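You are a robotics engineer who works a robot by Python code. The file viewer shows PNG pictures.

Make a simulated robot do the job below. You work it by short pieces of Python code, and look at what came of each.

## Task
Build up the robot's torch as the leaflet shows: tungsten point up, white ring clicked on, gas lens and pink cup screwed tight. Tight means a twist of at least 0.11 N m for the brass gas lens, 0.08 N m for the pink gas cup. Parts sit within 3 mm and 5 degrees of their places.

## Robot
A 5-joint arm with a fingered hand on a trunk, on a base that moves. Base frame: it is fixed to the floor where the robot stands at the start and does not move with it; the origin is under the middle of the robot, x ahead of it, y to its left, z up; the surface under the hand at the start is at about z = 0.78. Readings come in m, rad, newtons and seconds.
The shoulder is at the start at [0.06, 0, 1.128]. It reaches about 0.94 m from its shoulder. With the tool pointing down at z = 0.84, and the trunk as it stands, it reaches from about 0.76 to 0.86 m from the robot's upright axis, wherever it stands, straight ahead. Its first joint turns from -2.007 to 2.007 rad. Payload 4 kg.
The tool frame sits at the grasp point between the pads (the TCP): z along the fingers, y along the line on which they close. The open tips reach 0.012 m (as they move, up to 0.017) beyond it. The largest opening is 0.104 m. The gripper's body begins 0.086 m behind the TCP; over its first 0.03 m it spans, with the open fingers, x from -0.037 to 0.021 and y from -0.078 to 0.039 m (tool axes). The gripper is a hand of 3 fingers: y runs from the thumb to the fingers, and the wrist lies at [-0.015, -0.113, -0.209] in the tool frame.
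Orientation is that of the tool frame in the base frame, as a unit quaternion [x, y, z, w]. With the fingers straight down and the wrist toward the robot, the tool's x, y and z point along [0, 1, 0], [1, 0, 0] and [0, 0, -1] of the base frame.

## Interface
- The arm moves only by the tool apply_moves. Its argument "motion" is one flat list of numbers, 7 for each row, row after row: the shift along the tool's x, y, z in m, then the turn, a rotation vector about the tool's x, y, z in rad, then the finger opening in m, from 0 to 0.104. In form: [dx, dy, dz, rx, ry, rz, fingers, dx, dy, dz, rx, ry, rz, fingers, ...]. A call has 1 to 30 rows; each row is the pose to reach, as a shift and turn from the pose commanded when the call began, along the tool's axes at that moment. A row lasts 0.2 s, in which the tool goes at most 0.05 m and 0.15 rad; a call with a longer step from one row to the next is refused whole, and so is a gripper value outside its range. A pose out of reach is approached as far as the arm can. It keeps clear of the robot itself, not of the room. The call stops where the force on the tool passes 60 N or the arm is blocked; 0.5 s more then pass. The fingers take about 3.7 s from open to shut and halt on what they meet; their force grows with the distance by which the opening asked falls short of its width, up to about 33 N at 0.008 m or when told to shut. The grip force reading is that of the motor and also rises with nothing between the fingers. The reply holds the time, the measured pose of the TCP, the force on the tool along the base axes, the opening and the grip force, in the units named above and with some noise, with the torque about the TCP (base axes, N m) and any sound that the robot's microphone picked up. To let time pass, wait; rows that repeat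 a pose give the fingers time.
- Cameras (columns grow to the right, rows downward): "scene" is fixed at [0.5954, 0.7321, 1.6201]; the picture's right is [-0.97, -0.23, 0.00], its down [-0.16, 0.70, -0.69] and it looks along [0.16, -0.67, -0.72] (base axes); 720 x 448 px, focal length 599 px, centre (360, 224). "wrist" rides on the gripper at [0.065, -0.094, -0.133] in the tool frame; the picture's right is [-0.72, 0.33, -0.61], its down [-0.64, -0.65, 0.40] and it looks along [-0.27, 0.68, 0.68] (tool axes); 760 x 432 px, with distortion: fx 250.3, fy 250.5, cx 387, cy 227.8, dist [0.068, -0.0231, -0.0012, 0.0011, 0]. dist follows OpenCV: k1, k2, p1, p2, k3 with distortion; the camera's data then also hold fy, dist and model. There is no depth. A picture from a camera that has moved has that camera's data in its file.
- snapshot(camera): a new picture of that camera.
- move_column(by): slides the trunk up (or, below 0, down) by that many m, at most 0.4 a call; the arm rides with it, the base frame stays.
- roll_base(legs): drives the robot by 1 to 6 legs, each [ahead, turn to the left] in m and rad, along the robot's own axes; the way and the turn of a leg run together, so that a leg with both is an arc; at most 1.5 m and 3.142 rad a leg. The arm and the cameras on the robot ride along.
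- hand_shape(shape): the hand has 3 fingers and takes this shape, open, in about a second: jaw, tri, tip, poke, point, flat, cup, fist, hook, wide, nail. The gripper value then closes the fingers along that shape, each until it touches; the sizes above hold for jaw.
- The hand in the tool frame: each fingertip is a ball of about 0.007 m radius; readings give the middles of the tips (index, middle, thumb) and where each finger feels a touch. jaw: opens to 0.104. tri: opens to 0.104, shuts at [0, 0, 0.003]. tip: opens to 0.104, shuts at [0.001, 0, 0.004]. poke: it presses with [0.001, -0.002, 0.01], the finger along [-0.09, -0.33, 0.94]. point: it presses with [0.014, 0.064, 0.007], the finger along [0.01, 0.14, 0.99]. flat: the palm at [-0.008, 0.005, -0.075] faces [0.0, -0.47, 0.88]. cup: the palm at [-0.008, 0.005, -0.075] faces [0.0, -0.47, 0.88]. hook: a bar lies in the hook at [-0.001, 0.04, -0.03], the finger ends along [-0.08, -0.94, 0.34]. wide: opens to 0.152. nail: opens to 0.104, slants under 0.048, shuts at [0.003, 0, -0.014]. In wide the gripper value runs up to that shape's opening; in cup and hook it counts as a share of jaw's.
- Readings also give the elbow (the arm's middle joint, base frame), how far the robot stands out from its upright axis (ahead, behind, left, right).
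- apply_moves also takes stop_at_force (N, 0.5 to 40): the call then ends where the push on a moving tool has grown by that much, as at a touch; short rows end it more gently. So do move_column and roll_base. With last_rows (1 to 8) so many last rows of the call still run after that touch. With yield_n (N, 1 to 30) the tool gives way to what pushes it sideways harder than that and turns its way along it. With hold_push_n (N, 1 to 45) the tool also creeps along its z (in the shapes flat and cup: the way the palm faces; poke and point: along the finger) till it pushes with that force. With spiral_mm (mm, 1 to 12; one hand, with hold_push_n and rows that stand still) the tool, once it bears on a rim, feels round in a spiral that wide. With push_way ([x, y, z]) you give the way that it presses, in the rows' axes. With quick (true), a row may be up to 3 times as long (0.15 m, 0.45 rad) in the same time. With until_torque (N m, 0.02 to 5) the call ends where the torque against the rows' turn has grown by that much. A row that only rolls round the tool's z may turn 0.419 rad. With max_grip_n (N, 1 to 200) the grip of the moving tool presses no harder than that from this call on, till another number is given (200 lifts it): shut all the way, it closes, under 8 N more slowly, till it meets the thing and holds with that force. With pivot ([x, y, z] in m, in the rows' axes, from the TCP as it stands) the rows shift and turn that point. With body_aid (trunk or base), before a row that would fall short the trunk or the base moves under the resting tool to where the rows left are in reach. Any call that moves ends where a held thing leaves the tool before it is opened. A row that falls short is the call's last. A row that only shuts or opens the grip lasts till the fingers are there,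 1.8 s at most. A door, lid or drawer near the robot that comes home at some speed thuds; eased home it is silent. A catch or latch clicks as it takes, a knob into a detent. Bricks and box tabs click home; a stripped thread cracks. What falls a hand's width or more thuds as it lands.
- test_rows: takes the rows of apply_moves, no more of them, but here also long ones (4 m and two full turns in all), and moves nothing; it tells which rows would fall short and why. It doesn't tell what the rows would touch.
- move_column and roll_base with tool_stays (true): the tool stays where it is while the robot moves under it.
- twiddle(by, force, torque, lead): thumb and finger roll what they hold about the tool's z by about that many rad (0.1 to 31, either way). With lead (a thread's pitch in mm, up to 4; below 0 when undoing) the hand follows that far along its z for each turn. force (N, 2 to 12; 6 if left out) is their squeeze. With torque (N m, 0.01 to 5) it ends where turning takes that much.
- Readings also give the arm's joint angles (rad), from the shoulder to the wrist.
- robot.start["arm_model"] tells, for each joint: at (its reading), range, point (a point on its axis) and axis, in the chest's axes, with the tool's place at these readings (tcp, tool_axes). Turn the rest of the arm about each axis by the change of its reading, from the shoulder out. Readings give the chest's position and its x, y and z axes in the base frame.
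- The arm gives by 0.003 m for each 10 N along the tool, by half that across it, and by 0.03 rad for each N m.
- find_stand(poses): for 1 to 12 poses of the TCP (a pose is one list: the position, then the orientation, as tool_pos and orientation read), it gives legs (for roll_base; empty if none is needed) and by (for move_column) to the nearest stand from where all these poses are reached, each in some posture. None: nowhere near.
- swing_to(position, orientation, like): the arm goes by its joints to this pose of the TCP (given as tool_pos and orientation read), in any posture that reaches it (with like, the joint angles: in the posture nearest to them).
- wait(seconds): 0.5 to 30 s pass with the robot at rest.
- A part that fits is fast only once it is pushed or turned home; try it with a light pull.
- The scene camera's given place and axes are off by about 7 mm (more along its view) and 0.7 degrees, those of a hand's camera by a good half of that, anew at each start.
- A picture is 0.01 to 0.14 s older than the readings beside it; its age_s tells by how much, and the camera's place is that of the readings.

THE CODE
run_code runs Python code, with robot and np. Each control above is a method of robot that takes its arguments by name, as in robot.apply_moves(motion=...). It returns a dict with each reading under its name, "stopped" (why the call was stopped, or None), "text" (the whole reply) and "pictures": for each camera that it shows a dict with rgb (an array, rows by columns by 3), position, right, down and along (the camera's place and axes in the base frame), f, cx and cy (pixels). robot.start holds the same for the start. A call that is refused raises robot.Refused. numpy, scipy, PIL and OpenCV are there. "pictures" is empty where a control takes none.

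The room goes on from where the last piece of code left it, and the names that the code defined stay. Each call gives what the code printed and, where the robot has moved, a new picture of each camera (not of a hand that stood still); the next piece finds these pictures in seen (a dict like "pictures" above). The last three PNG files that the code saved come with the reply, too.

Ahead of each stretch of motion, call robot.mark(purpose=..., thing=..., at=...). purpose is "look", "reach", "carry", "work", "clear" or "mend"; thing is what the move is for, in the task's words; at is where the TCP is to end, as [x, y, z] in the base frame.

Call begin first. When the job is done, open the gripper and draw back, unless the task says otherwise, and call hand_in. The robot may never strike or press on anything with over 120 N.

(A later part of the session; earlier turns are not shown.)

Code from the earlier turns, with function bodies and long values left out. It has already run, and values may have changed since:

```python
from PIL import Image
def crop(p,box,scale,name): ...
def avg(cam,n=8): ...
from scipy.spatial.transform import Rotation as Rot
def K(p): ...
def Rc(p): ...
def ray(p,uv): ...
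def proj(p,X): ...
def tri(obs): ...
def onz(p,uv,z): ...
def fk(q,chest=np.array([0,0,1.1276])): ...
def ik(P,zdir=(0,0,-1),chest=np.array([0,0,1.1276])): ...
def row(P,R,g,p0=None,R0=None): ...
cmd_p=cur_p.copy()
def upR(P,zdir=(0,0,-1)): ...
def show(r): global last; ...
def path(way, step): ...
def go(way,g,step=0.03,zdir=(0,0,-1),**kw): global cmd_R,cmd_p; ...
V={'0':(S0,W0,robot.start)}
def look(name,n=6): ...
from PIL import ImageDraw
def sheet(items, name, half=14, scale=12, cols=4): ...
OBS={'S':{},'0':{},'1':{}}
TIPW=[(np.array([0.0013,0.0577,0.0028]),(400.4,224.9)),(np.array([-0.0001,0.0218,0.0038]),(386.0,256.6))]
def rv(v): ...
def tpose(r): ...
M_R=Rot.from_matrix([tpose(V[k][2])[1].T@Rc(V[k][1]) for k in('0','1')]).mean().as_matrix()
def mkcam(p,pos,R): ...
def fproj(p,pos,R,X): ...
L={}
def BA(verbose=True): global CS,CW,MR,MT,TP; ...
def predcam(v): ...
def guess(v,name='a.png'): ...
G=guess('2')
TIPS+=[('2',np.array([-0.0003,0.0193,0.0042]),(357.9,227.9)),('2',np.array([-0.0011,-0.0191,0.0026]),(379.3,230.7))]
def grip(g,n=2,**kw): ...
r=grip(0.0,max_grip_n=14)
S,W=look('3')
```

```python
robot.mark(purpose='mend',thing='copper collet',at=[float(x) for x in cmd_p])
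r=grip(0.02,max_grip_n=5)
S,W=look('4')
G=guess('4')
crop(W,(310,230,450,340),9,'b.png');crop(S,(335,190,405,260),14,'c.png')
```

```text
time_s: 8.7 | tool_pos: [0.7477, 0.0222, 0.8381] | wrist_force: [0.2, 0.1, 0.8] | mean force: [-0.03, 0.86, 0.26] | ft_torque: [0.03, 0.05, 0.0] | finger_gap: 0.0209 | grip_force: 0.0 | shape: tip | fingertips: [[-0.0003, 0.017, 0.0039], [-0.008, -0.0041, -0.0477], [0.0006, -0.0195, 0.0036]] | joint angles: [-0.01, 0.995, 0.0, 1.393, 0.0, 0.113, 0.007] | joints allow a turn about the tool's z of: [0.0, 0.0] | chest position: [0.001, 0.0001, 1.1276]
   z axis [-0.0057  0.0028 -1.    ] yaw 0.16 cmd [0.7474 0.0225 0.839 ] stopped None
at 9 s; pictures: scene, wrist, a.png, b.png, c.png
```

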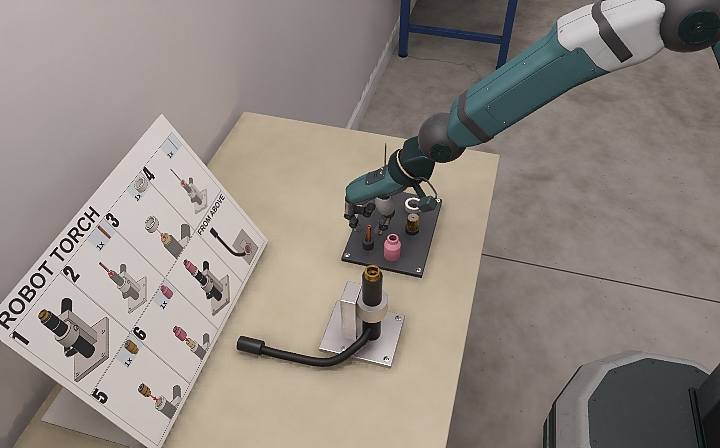

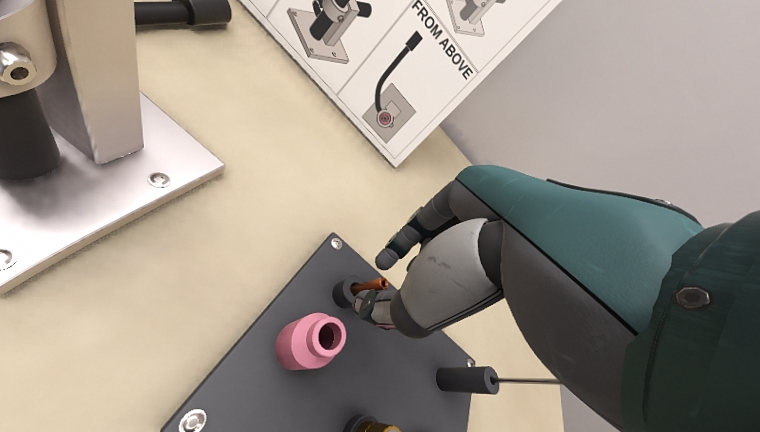

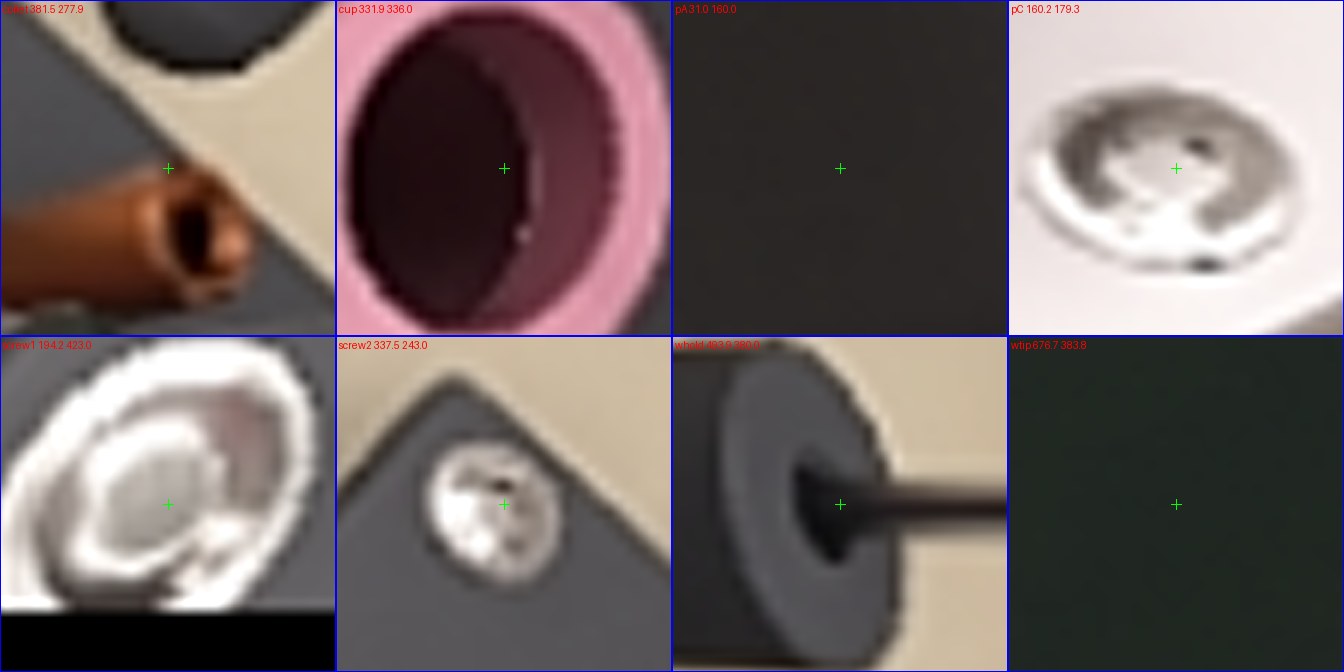

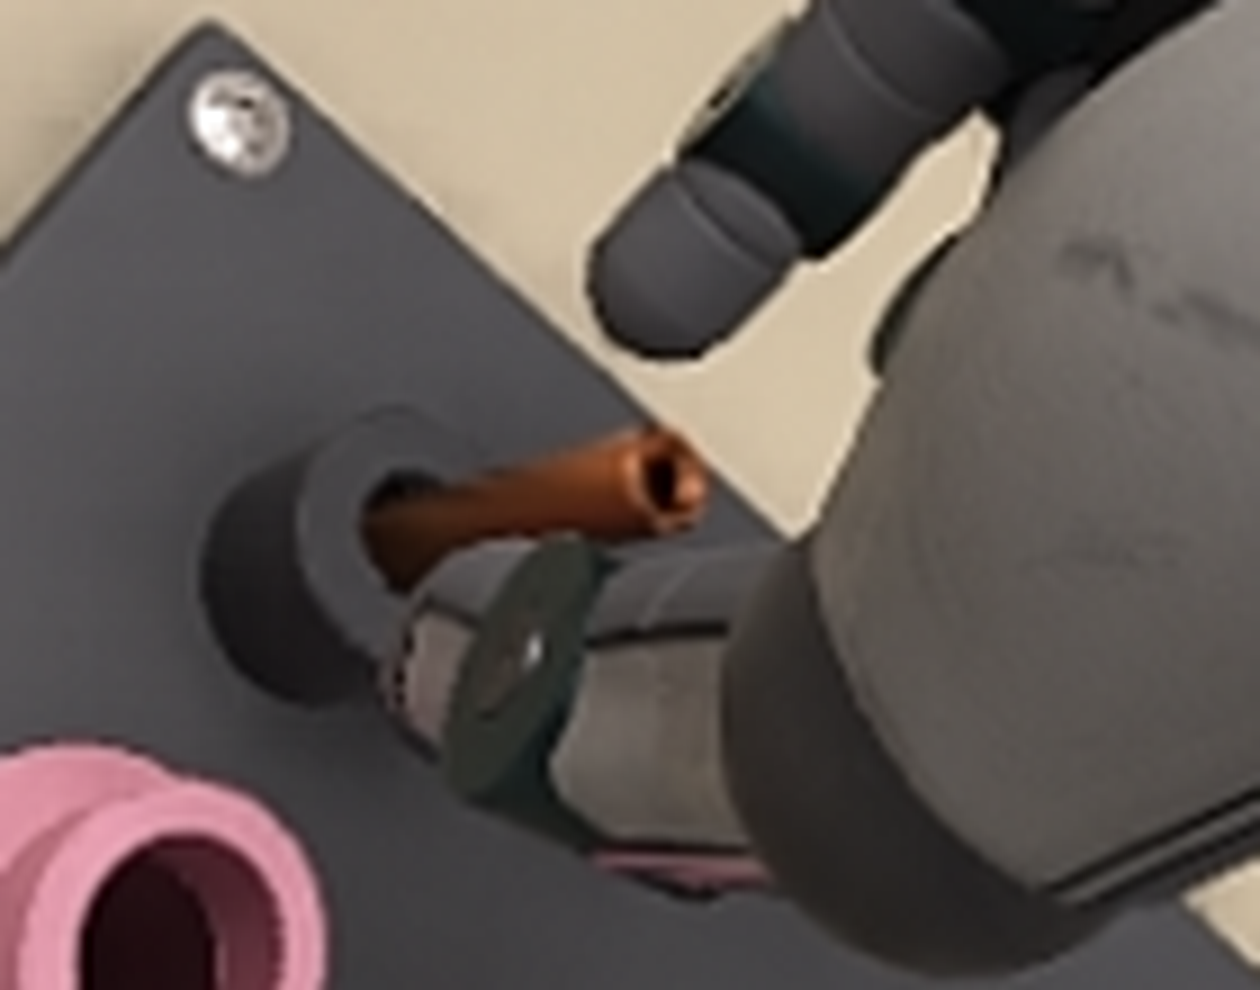

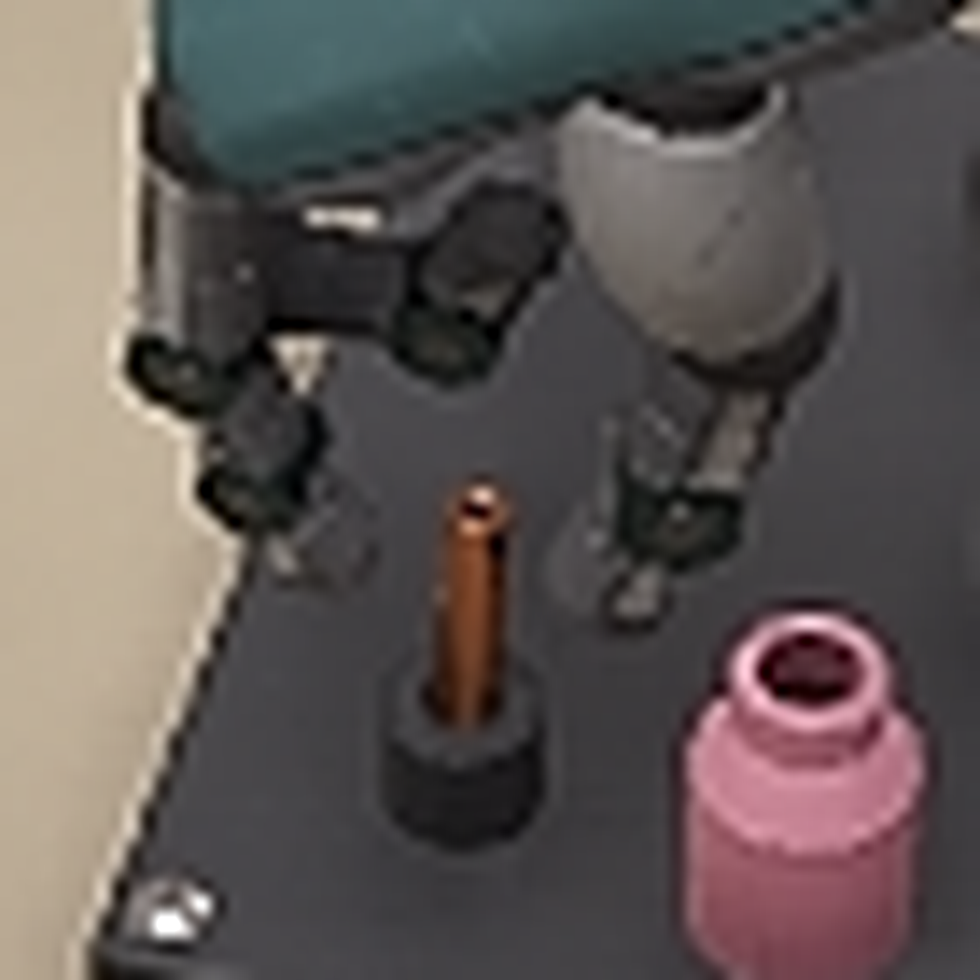

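```python
OBS['4']=dict(cup=(330.2,336.4),pC=(158.95,180.1),screw1=(192.9,422.9),screw2=(336.6,243.5),whold=(491.75,380.3),col2=(383.9,283.2))
OBS['S']['col2']=(369.2,226.3)
TIPW.append((np.array([-0.0003,0.017,0.0039]),(310+665/9,230+285/9)))
BA()
def intool(v,X): return TP[v][1].T@(X-TP[v][0])
print(intool('4',L['col2']), intool('4',onz(CW['4'],(383.9,283.2),0.8415)))
# holder mouth
print(tri([(CW['4'],(310+412/9,230+535/9)),(CW['2'],(310+405/9,230+520/9)),(CS,(335+463/14,190+703/14)),(CW['1'],(240+590/8,230+553/8))]))
print(tri([(CS,(335+463/14,190+703/14)),(CW['0'],(260+540/7,180+292/7))]))
```

```text
S collet(-0.1,0.2) cup(0.1,-0.1) lens(0.2,-0.1) ring(0.0,0.1) whold(0.2,0.0) screw1(-0.0,-0.0) screw2(-0.3,-0.2) torch(0.1,0.1) pA(-0.1,-0.1) pB(-0.1,0.1) L1(-0.0,0.0) wtip(-0.0,0.1) col2(0.0,0.0) rms 0.13
0 collet(-0.4,-0.2) cup(0.1,0.1) lens(-0.1,0.1) ring(0.1,-0.0) whold(0.2,0.0) screw1(0.2,0.1) screw2(0.0,0.2) torch(0.1,-0.0) pA(-0.1,0.0) pB(-0.2,-0.2) pC(0.4,-0.2) L1(-0.2,0.1) rms 0.16
1 pB(0.1,0.1) pC(-0.3,0.0) screw1(-0.0,-0.1) L1(0.1,-0.0) collet(-0.0,-0.0) screw2(-0.2,0.1) cup(0.1,-0.0) lens(0.0,-0.1) whold(-0.1,0.1) wtip(0.0,0.0) rms 0.11
2 collet(0.2,0.1) cup(-0.1,-0.1) pC(-0.1,0.1) screw1(-0.0,-0.0) screw2(0.1,-0.0) whold(-0.2,-0.0) rms 0.11
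4 cup(-0.0,0.0) pC(0.2,-0.0) screw1(-0.0,0.1) screw2(-0.2,-0.0) whold(0.1,-0.1) col2(0.0,-0.0) rms 0.09
tipw [-0.6538 -0.2272]
tipw [0.0421 0.3195]
tipw [ 0.2415 -0.3057]
tipw [0.0977 0.1869]
tips [-0.1385 -0.2384]
tips [-0.2715 -0.0479]
tips [0.1367 0.2046]
tips [ 0.5314 -0.2591]
tips [-0.006   0.3075]
tips [-0.3043 -0.2561]
scene [ 0.0021  0.0036 -0.0016  0.0034 -0.0071 -0.0091] mount [-0.0023  0.0014 -0.0009  0.0025  0.0024 -0.0074]
view 0 [0.5649 0.0062 1.0194] [ 0.0002 -0.0003  0.0002  0.      0.0006 -0.0012]
view 1 [0.7347 0.0201 0.931 ] [-0.0008  0.001  -0.0005  0.0006 -0.0004  0.0015]
view 2 [0.7469 0.021  0.8389] [ 0.0003 -0.0004 -0.0005  0.0006 -0.0003 -0.0001]
view 4 [0.7479 0.022  0.8389] [ 0.0002 -0.0002  0.0008 -0.0007  0.0003  0.    ]
L1 [1.0825 0.035  1.0476]
col2 [0.746  0.018  0.8411]
collet [0.7472 0.022  0.8409]
cup [0.6999 0.0337 0.8386]
lens [ 0.6739 -0.0338  0.8278]
pA [0.6702 0.2463 0.7911]
pB [0.6655 0.1667 0.7911]
pC [0.7357 0.1628 0.7911]
ring [ 0.6816 -0.0955  0.8019]
screw1 [0.6483 0.0586 0.7925]
screw2 [0.78   0.051  0.7925]
torch [0.7022 0.205  0.9521]
whold [ 0.7402 -0.0979  0.8417]
wtip [ 0.7413 -0.1003  0.9395]
[-0.0041 -0.0019 -0.0022] [-0.0039 -0.0021 -0.0026]
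(array([0.7476, 0.0216, 0.8082]), [np.float64(0.00024321531352417523), np.float64(2.9282227877281655e-05), np.float64(0.0004825066183617108), np.float64(0.0002514608574653504)])
(array([0.7475, 0.0215, 0.808 ]), [np.float64(0.00035296630785501716), np.float64(0.00035296630785524463)])
at 9 s; pictures: none, as the robot has not moved
```

```python
P=cmd_p+[-0.0012,-0.0048,-0.0015]
robot.mark(purpose='mend',thing='copper collet',at=[float(x) for x in P])
r=go(P,0.02,step=0.003)
r=grip(0.0,n=1,max_grip_n=5)
S,W=look('5')
crop(W,(310,230,450,340),9,'b.png');crop(S,(335,190,405,260),14,'c.png')
```

```text
time_s: 9.8 | tool_pos: [0.7454, 0.0177, 0.8374] | wrist_force: [-0.9, 1.0, 0.1] | ft_torque: [0.0, -0.02, -0.01] | finger_gap: 0.0206 | grip_force: 0.0 | shape: tip | fingertips: [[-0.0003, 0.017, 0.0039], [-0.008, -0.0041, -0.0477], [0.0011, -0.0177, 0.0031]] | joint angles: [-0.005, 0.993, 0.0, 1.401, 0.0, 0.106, 0.003] | joints allow a turn about the tool's z of: [0.0, 0.0] | chest position: [0.0009, 0.0001, 1.1276]
   z axis [-0.0057 -0.     -1.    ] yaw 0.16 cmd [0.7462 0.0177 0.8375] stopped None
time_s: 11.1 | tool_pos: [0.7459, 0.0179, 0.8373] | wrist_force: [0.5, 0.9, 0.5] | mean force: [0.53, 0.15, 0.19] | ft_torque: [0.05, 0.01, 0.0] | finger_gap: 0.0038 | grip_force: 5.1 | shape: tip | fingertips: [[0.0016, 0.0071, 0.0043], [-0.0086, -0.004, -0.0513], [-0.0004, -0.011, 0.0033]] | touch: [[0.0003, 0.0032, 0.005], -, [0.0003, -0.0049, 0.0016]] | joint angles: [-0.005, 0.993, 0.0, 1.401, 0.0, 0.105, 0.003] | joints allow a turn about the tool's z of: [0.0, 0.0] | chest position: [0.0011, 0.0002, 1.1276]
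   z axis [-0.0057 -0.     -1.    ] yaw 0.16 cmd [0.7462 0.0177 0.8375] stopped None
at 11 s; pictures: scene, wrist, b.png, c.png
```

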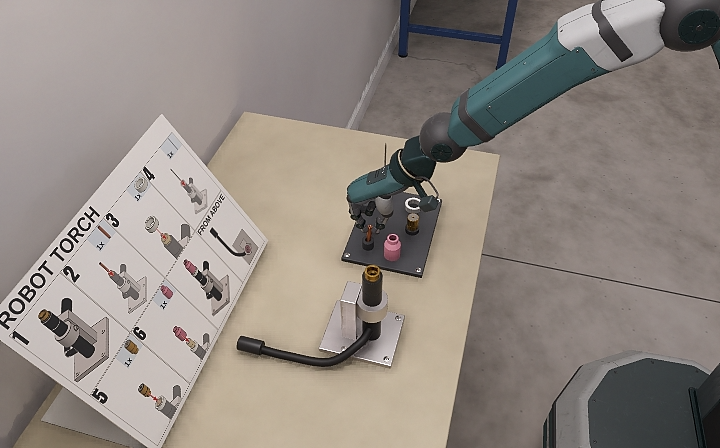

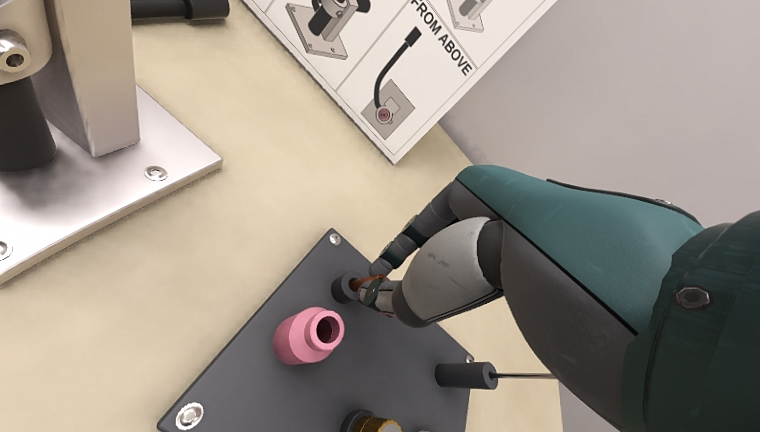

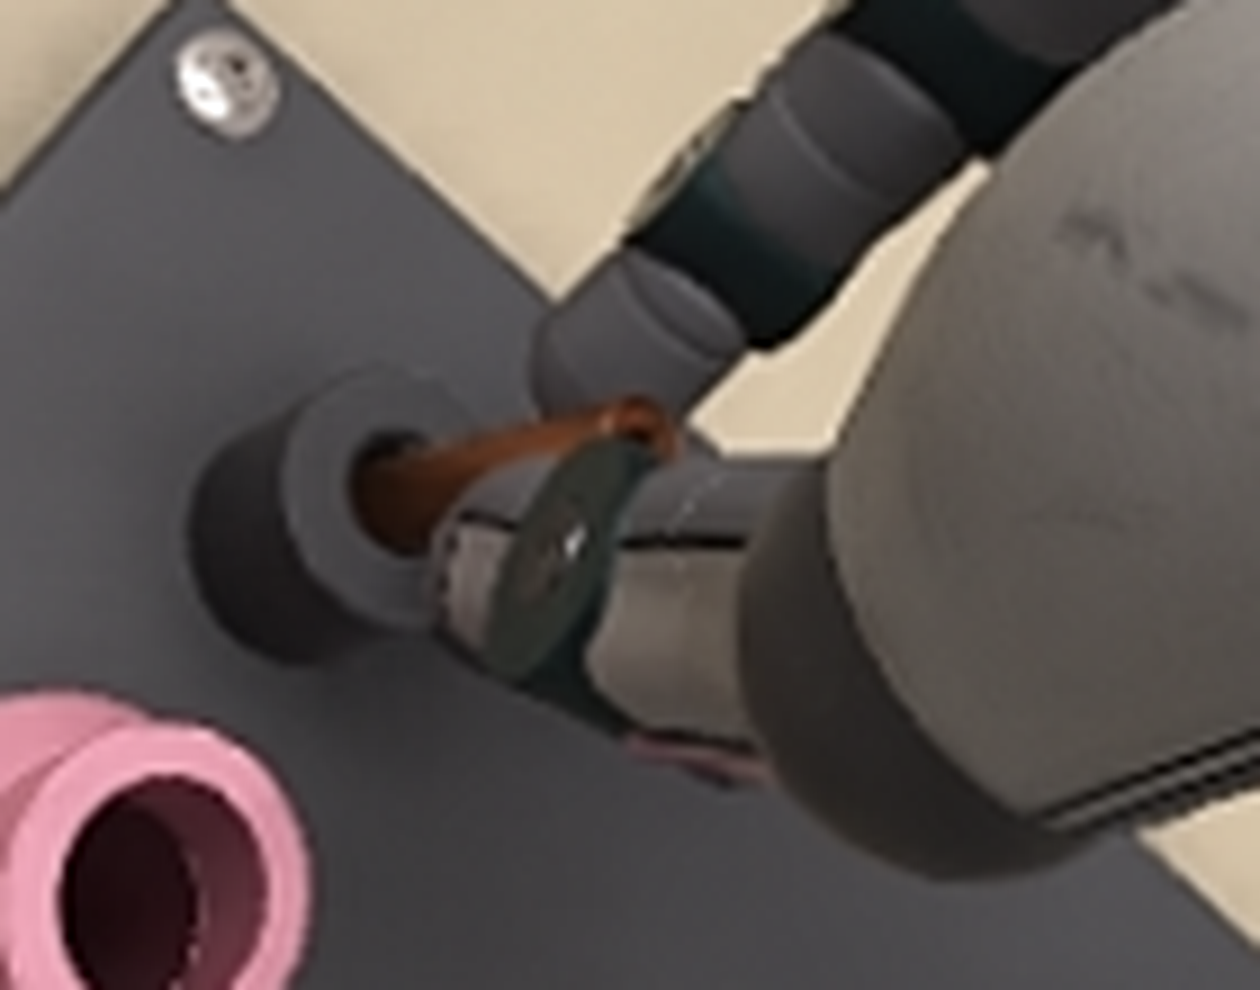

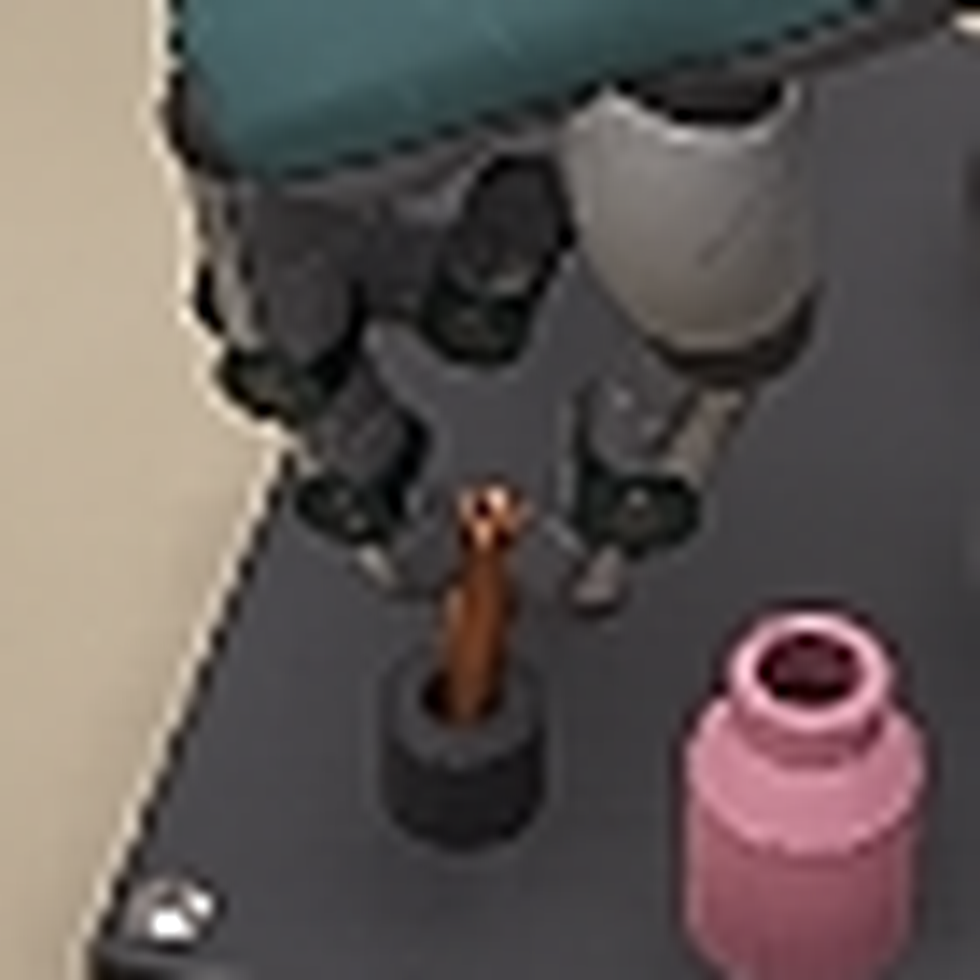

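```python
robot.mark(purpose='carry',thing='copper collet',at=[0.7025,0.205,0.962])
P=cmd_p+[0.0028,0.0042,0.001]
r=go([P,P+[0,0,0.04]],0.0,step=0.006)
S,W=look('6')
crop(W,(310,230,450,340),9,'b.png');crop(S,(335,185,405,255),14,'c.png')
```

```text
time_s: 13.5 | tool_pos: [0.7479, 0.0214, 0.8782] | wrist_force: [0.1, 0.5, 0.4] | ft_torque: [0.01, -0.05, -0.02] | finger_gap: 0.004 | grip_force: 4.6 | shape: tip | fingertips: [[0.0016, 0.0071, 0.0043], [-0.0079, -0.0038, -0.0563], [-0.0004, -0.011, 0.0033]] | touch: [[-0.0002, 0.0024, 0.0042], -, [0.0009, -0.0047, 0.003]] | joint angles: [-0.009, 0.918, 0.0, 1.408, 0.0, 0.175, 0.005] | joints allow a turn about the tool's z of: [0.0, 0.0] | chest position: [0.001, 0.0001, 1.1276]
   z axis [-0.0057  0.0028 -1.    ] yaw 0.16 cmd [0.749  0.0219 0.8785] stopped None
at 14 s; pictures: scene, wrist, b.png, c.png
```

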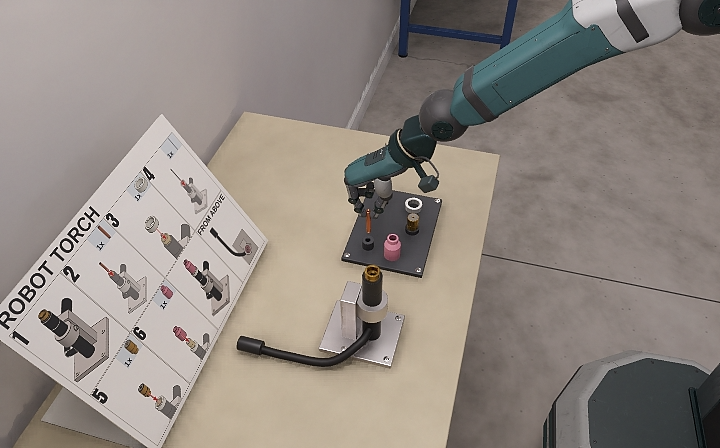

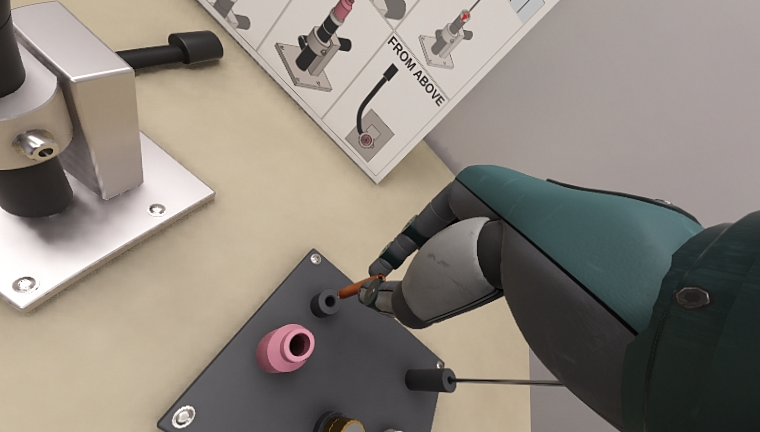

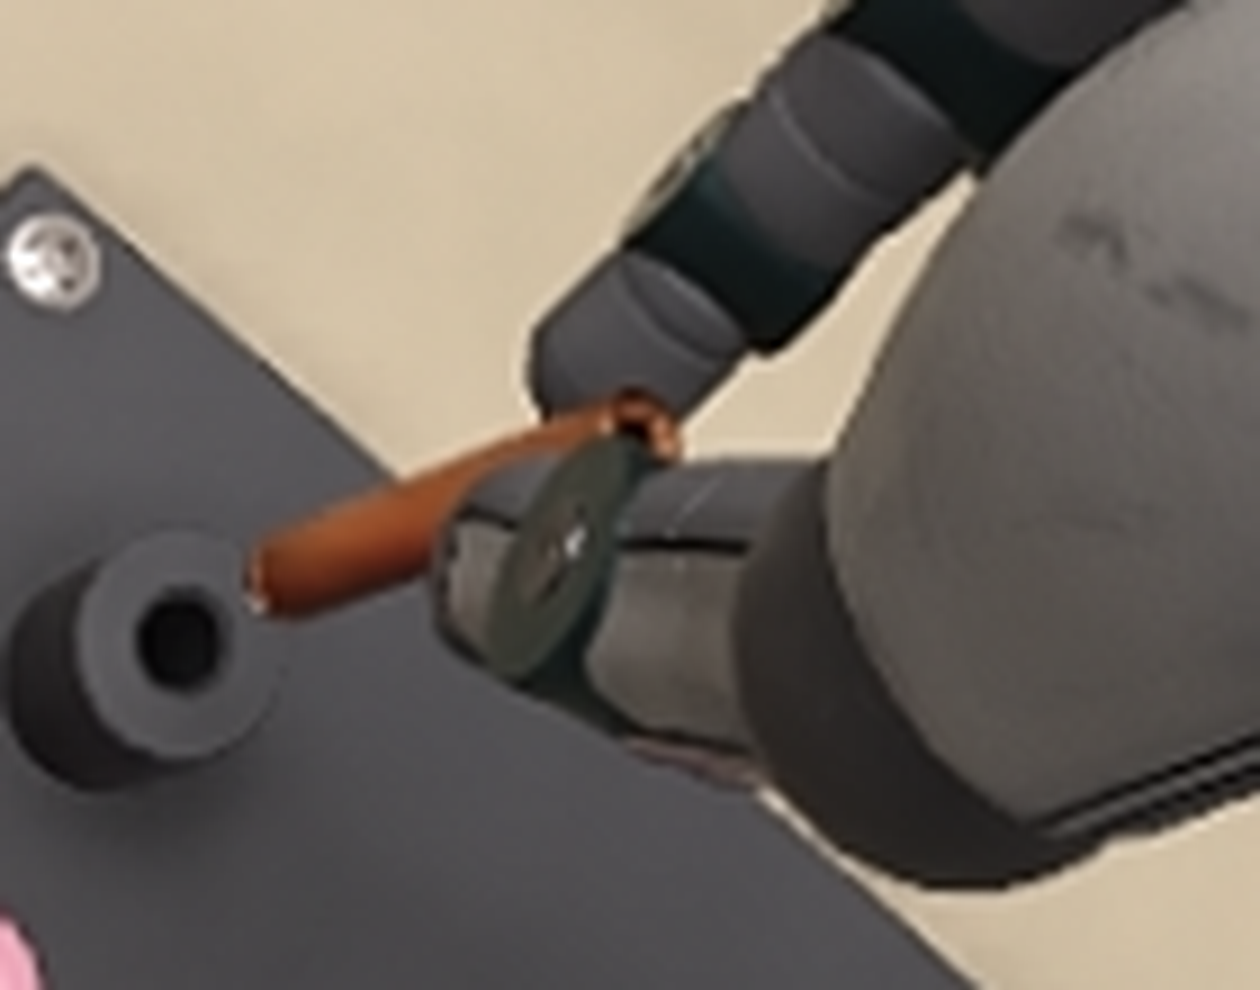

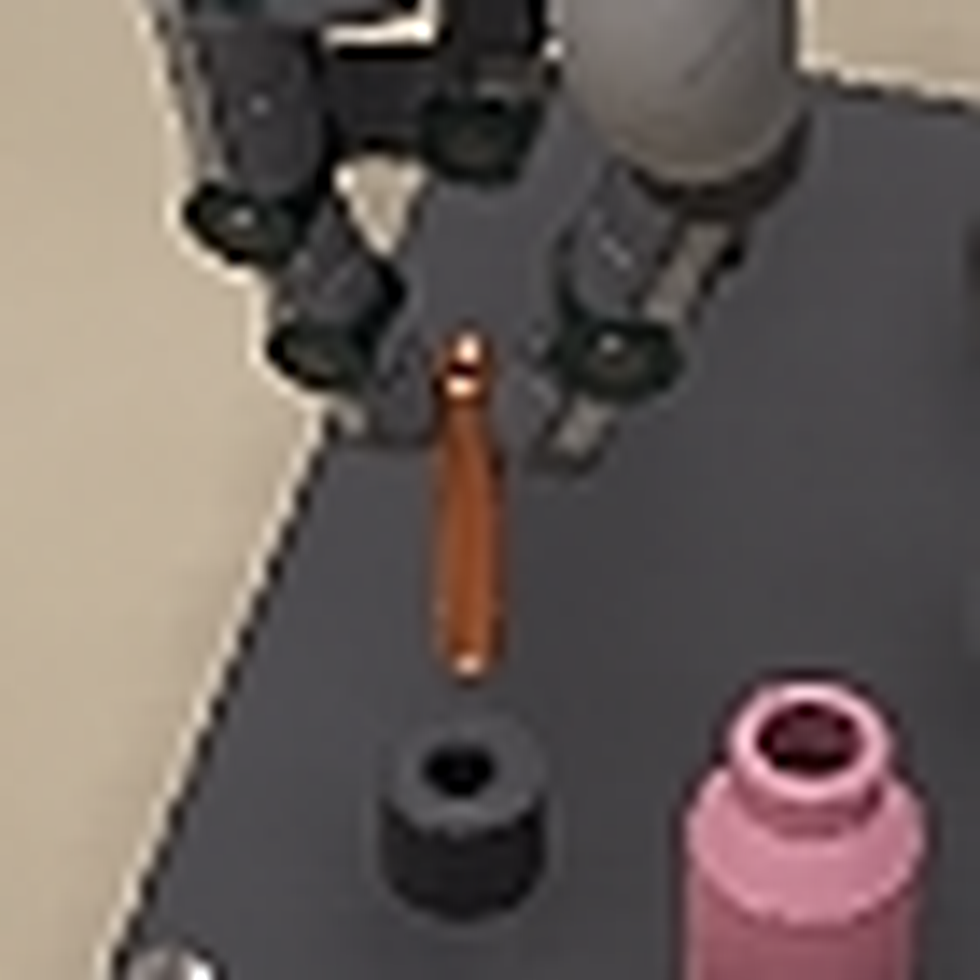

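```python
r=go([[0.735,0.09,1.02],[0.7035,0.205,1.025],[0.7035,0.205,1.008]],0.0,step=0.025)
S,W=look('7')
G=guess('7')
crop(W,(290,240,410,340),10,'b.png');crop(S,(340,220,410,295),14,'c.png')
print(proj(predcam('7'),L['torch']))
```

```text
time_s: 16.9 | tool_pos: [0.7024, 0.2047, 1.0074] | wrist_force: [-0.4, -0.2, 0.0] | ft_torque: [0.02, 0.01, 0.0] | finger_gap: 0.004 | grip_force: 4.8 | shape: tip | fingertips: [[0.0016, 0.0071, 0.0043], [-0.0079, -0.0038, -0.0563], [-0.0004, -0.011, 0.0033]] | touch: [[0.0002, 0.0023, 0.0032], -, [0.0012, -0.0051, 0.0031]] | joint angles: [-0.286, 0.668, 0.0, 1.456, 0.0, 0.372, 0.003] | joints allow a turn about the tool's z of: [0.0, 0.0] | chest position: [0.001, 0.0001, 1.1276]
   z axis [ 0.0012  0.0016 -1.    ] yaw 16.26 cmd [0.7035 0.205  1.008 ] stopped None
[[339.1212 296.2575]]
at 17 s; pictures: scene, wrist, a.png, b.png, c.png
```

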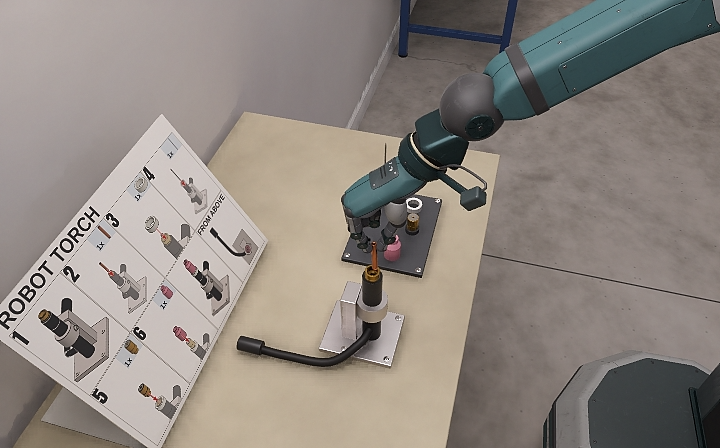

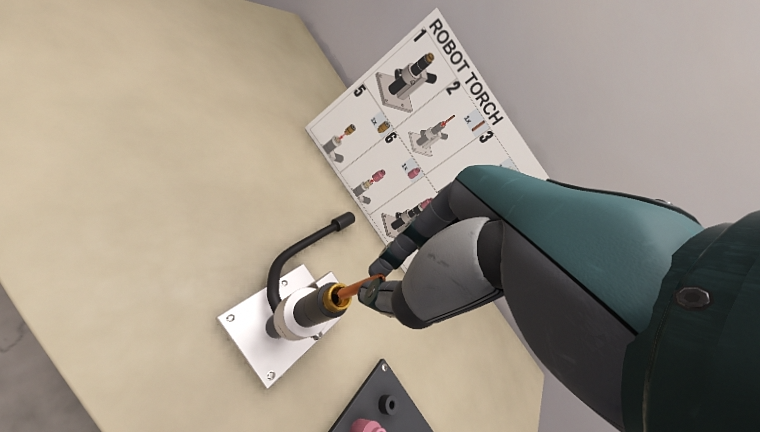

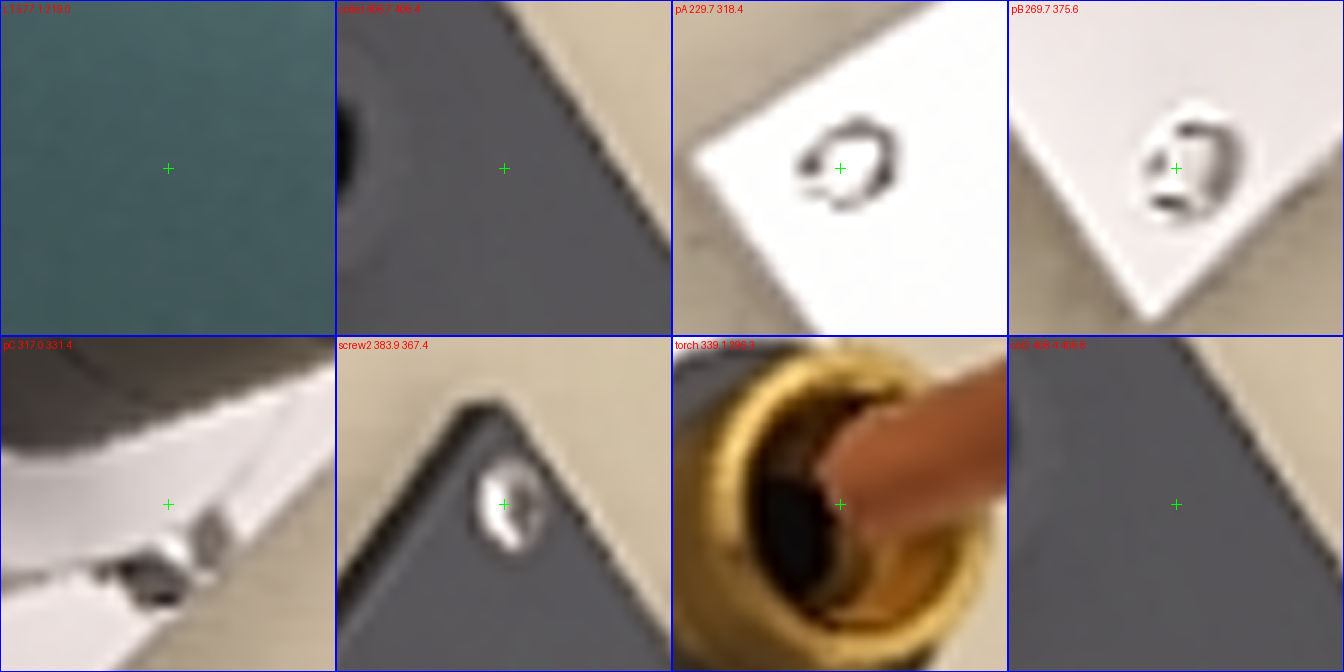

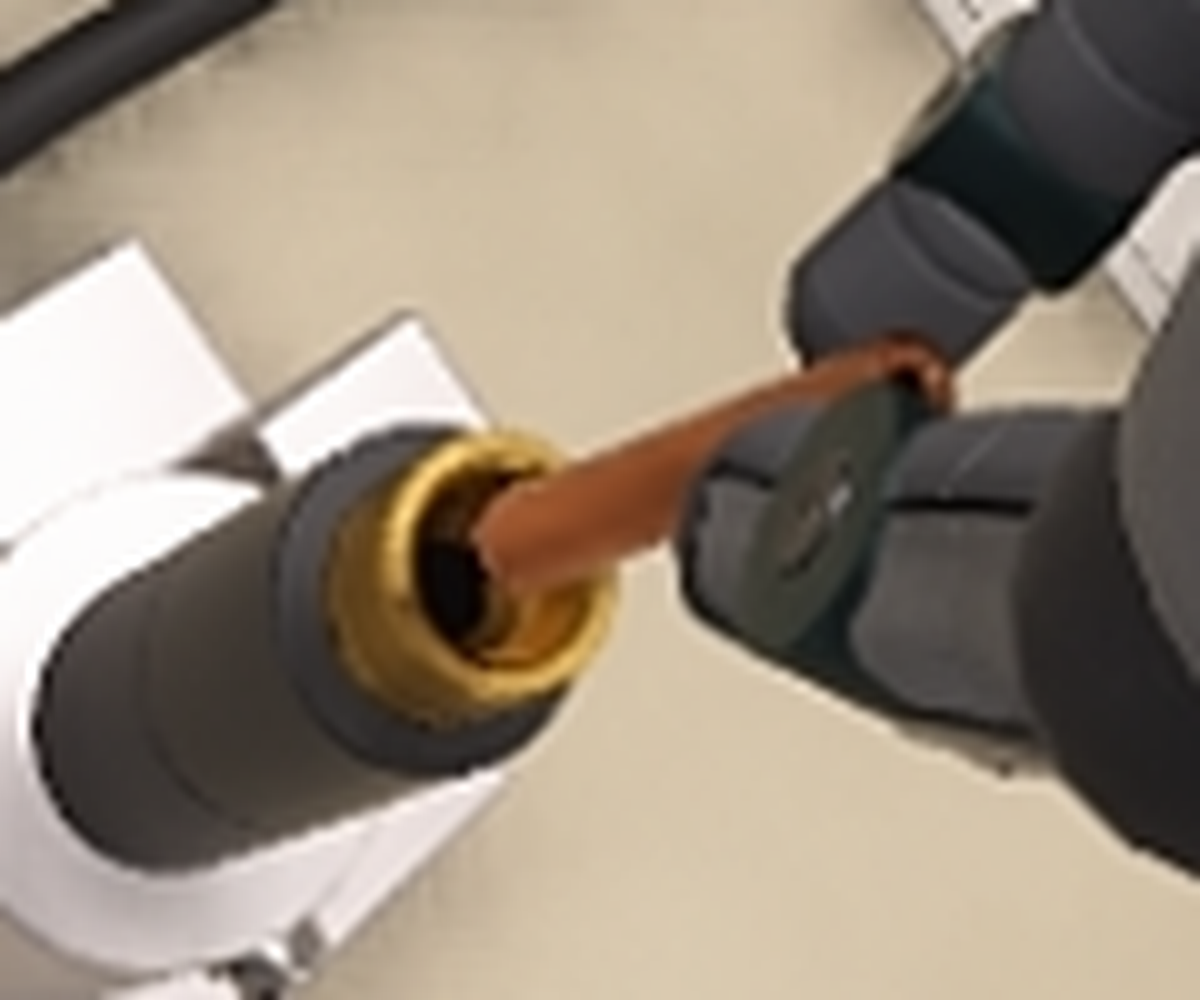

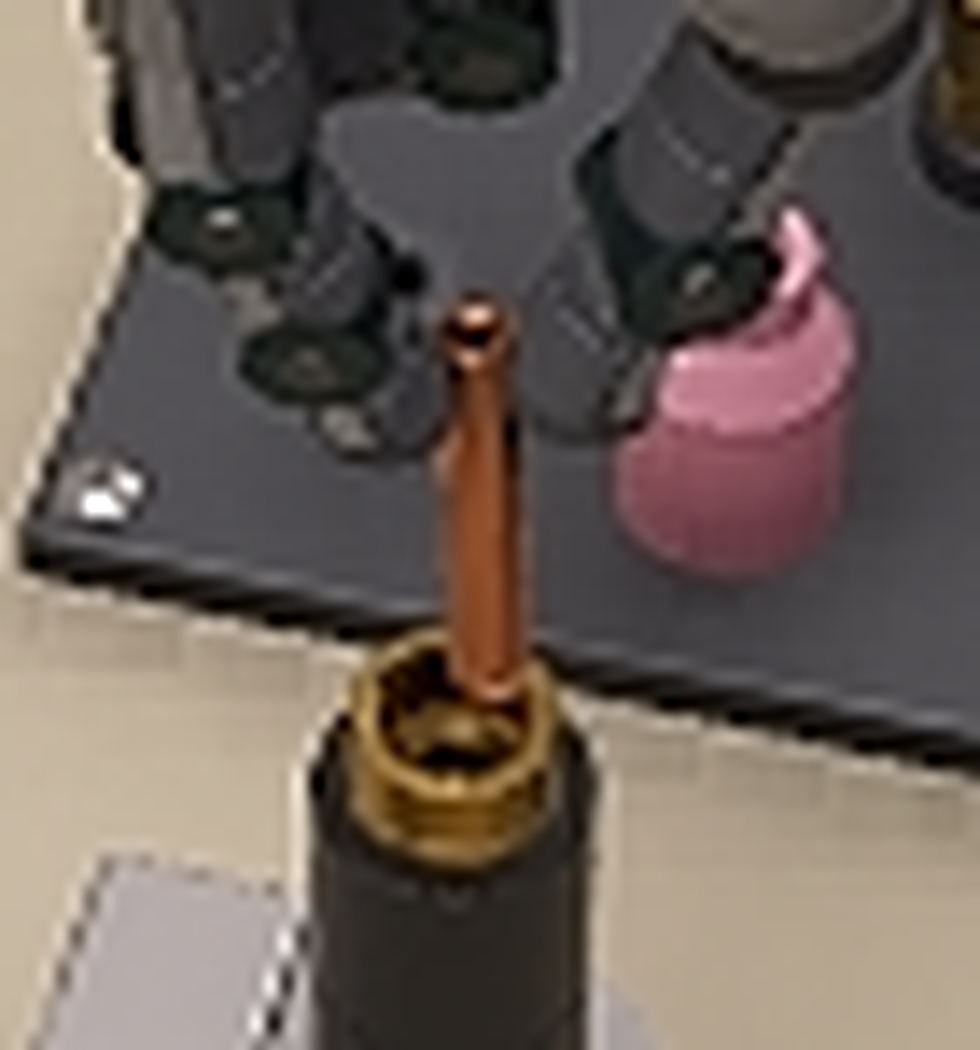

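```python
OBS['7']=dict(pA=(230.4,318.0),pB=(271.1,375.8),screw2=(384.3,367.4),torch=(339.7,296.3))
BA()
b,e=tri([(CW['7'],(341.2,294.0)),(CS,(374.9,267.9))]);t,e2=tri([(CW['7'],(380.4,278.6)),(CS,(374,243.7))])
print(b,e,t,e2,b-L['torch'],t-L['torch'],intool('7',b),intool('7',t))
def circ(c,r,n=60,ax=(0,0,1)):
    ax=np.array(ax,float);ax/=np.linalg.norm(ax);u=np.cross([0,1,0],ax);u/=np.linalg.norm(u);v=np.cross(ax,u)
    a=np.linspace(0,2*np.pi,n,endpoint=False);return np.array(c)+r*(np.outer(np.cos(a),u)+np.outer(np.sin(a),v))
def overlay(cam,rgb,box,scale,curves,name):
    im=Image.fromarray(rgb).crop(box);im=im.resize((im.width*scale,im.height*scale),Image.BICUBIC);d=ImageDraw.Draw(im)
    for i,c in enumerate(curves):
        for u,v in (proj(cam,c)-box[:2])*scale: d.ellipse([u-1,v-1,u+1,v+1],fill=[(0,255,0),(0,255,255),(255,0,255),(255,255,0)][i%4])
    im.save(name)
T=L['torch']
cv=[circ(T,0.0108),circ(T,0.008),circ(b,0.00375),circ(t,0.00375),circ(T-[0,0,0.01],0.015),circ(T-[0,0,0.01],0.0045)]
overlay(CW['7'],W['rgb'],(310,265,395,325),14,cv,'b.png');overlay(CS,S['rgb'],(350,235,395,295),18,cv,'c.png')
crop(W,(300,0,520,250),6,'a.png')
```

```text
S collet(-0.1,0.2) cup(0.1,-0.1) lens(0.2,-0.1) ring(0.1,0.1) whold(0.2,0.0) screw1(-0.0,-0.0) screw2(-0.3,-0.2) torch(0.1,0.2) pA(-0.1,0.0) pB(-0.0,-0.1) L1(-0.0,-0.0) wtip(-0.0,0.1) col2(0.0,0.0) rms 0.13
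0 collet(-0.4,-0.2) cup(0.1,0.1) lens(-0.1,0.1) ring(0.1,-0.0) whold(0.2,0.0) screw1(0.2,0.1) screw2(0.0,0.2) torch(0.0,-0.0) pA(-0.2,-0.1) pB(-0.0,-0.2) pC(0.5,-0.1) L1(-0.2,0.1) rms 0.17
1 pB(0.2,0.1) pC(-0.4,0.0) screw1(-0.0,-0.1) L1(0.1,-0.0) collet(-0.0,-0.0) screw2(-0.2,0.1) cup(0.1,-0.0) lens(0.0,-0.1) whold(-0.1,0.1) wtip(0.0,0.0) rms 0.12
2 collet(0.2,0.1) cup(-0.1,-0.1) pC(-0.1,0.1) screw1(-0.0,-0.0) screw2(0.1,0.0) whold(-0.1,-0.0) rms 0.10
4 cup(-0.0,0.0) pC(0.2,-0.1) screw1(-0.0,0.1) screw2(-0.2,-0.0) whold(0.1,-0.1) col2(0.0,-0.0) rms 0.09
7 pA(0.1,0.2) pB(-0.4,-0.2) screw2(0.1,-0.1) torch(0.1,-0.0) rms 0.19
tipw [-0.6838 -0.2465]
tipw [0.0461 0.3336]
tipw [ 0.2488 -0.2887]
tipw [0.107 0.206]
tips [-0.16  -0.245]
tips [-0.2301 -0.1027]
tips [0.1163 0.233 ]
tips [ 0.5317 -0.2455]
tips [-0.0284  0.3275]
tips [-0.3099 -0.2538]
scene [ 0.0026  0.0025 -0.0015  0.0044 -0.0074 -0.0101] mount [-0.0023  0.0015 -0.0009  0.0024  0.0037 -0.0064]
view 0 [0.5649 0.0062 1.0194] [ 0.0002 -0.0003  0.0002 -0.      0.0005 -0.0013]
view 1 [0.7347 0.02   0.931 ] [-0.0008  0.0009 -0.0005  0.0003 -0.0007  0.0015]
view 2 [0.747  0.0209 0.8389] [ 0.0004 -0.0005 -0.0005  0.0006 -0.0003 -0.0001]
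view 4 [0.7479 0.022  0.8389] [ 0.0002 -0.0002  0.0008 -0.0007  0.0003  0.    ]
view 7 [0.7022 0.2049 1.0075] [-0.0002  0.0002  0.0001  0.0003  0.0004 -0.    ]
L1 [1.0823 0.0345 1.0477]
col2 [0.746  0.018  0.8412]
collet [0.7472 0.022  0.841 ]
cup [0.6999 0.0338 0.8388]
lens [ 0.6739 -0.0336  0.8279]
pA [0.6705 0.2465 0.7917]
pB [0.6657 0.1666 0.7917]
pC [0.7357 0.1627 0.7917]
ring [ 0.6815 -0.0953  0.8019]
screw1 [0.6484 0.0587 0.7927]
screw2 [0.78   0.0511 0.7927]
torch [0.7023 0.2049 0.9524]
whold [ 0.7401 -0.0978  0.8416]
wtip [ 0.7412 -0.1004  0.9393]
[0.6985 0.2074 0.963 ] [np.float64(2.713963620127281e-05), np.float64(2.7139636201413293e-05)] [0.7007 0.2046 1.0108] [np.float64(7.021028047115725e-05), np.float64(7.021028047106713e-05)] [-0.0038  0.0024  0.0106] [-0.0016 -0.0003  0.0584] [ 0.0034 -0.003   0.0445] [ 0.0002 -0.0015 -0.0033]
at 17 s; pictures: b.png, c.png, a.png
```

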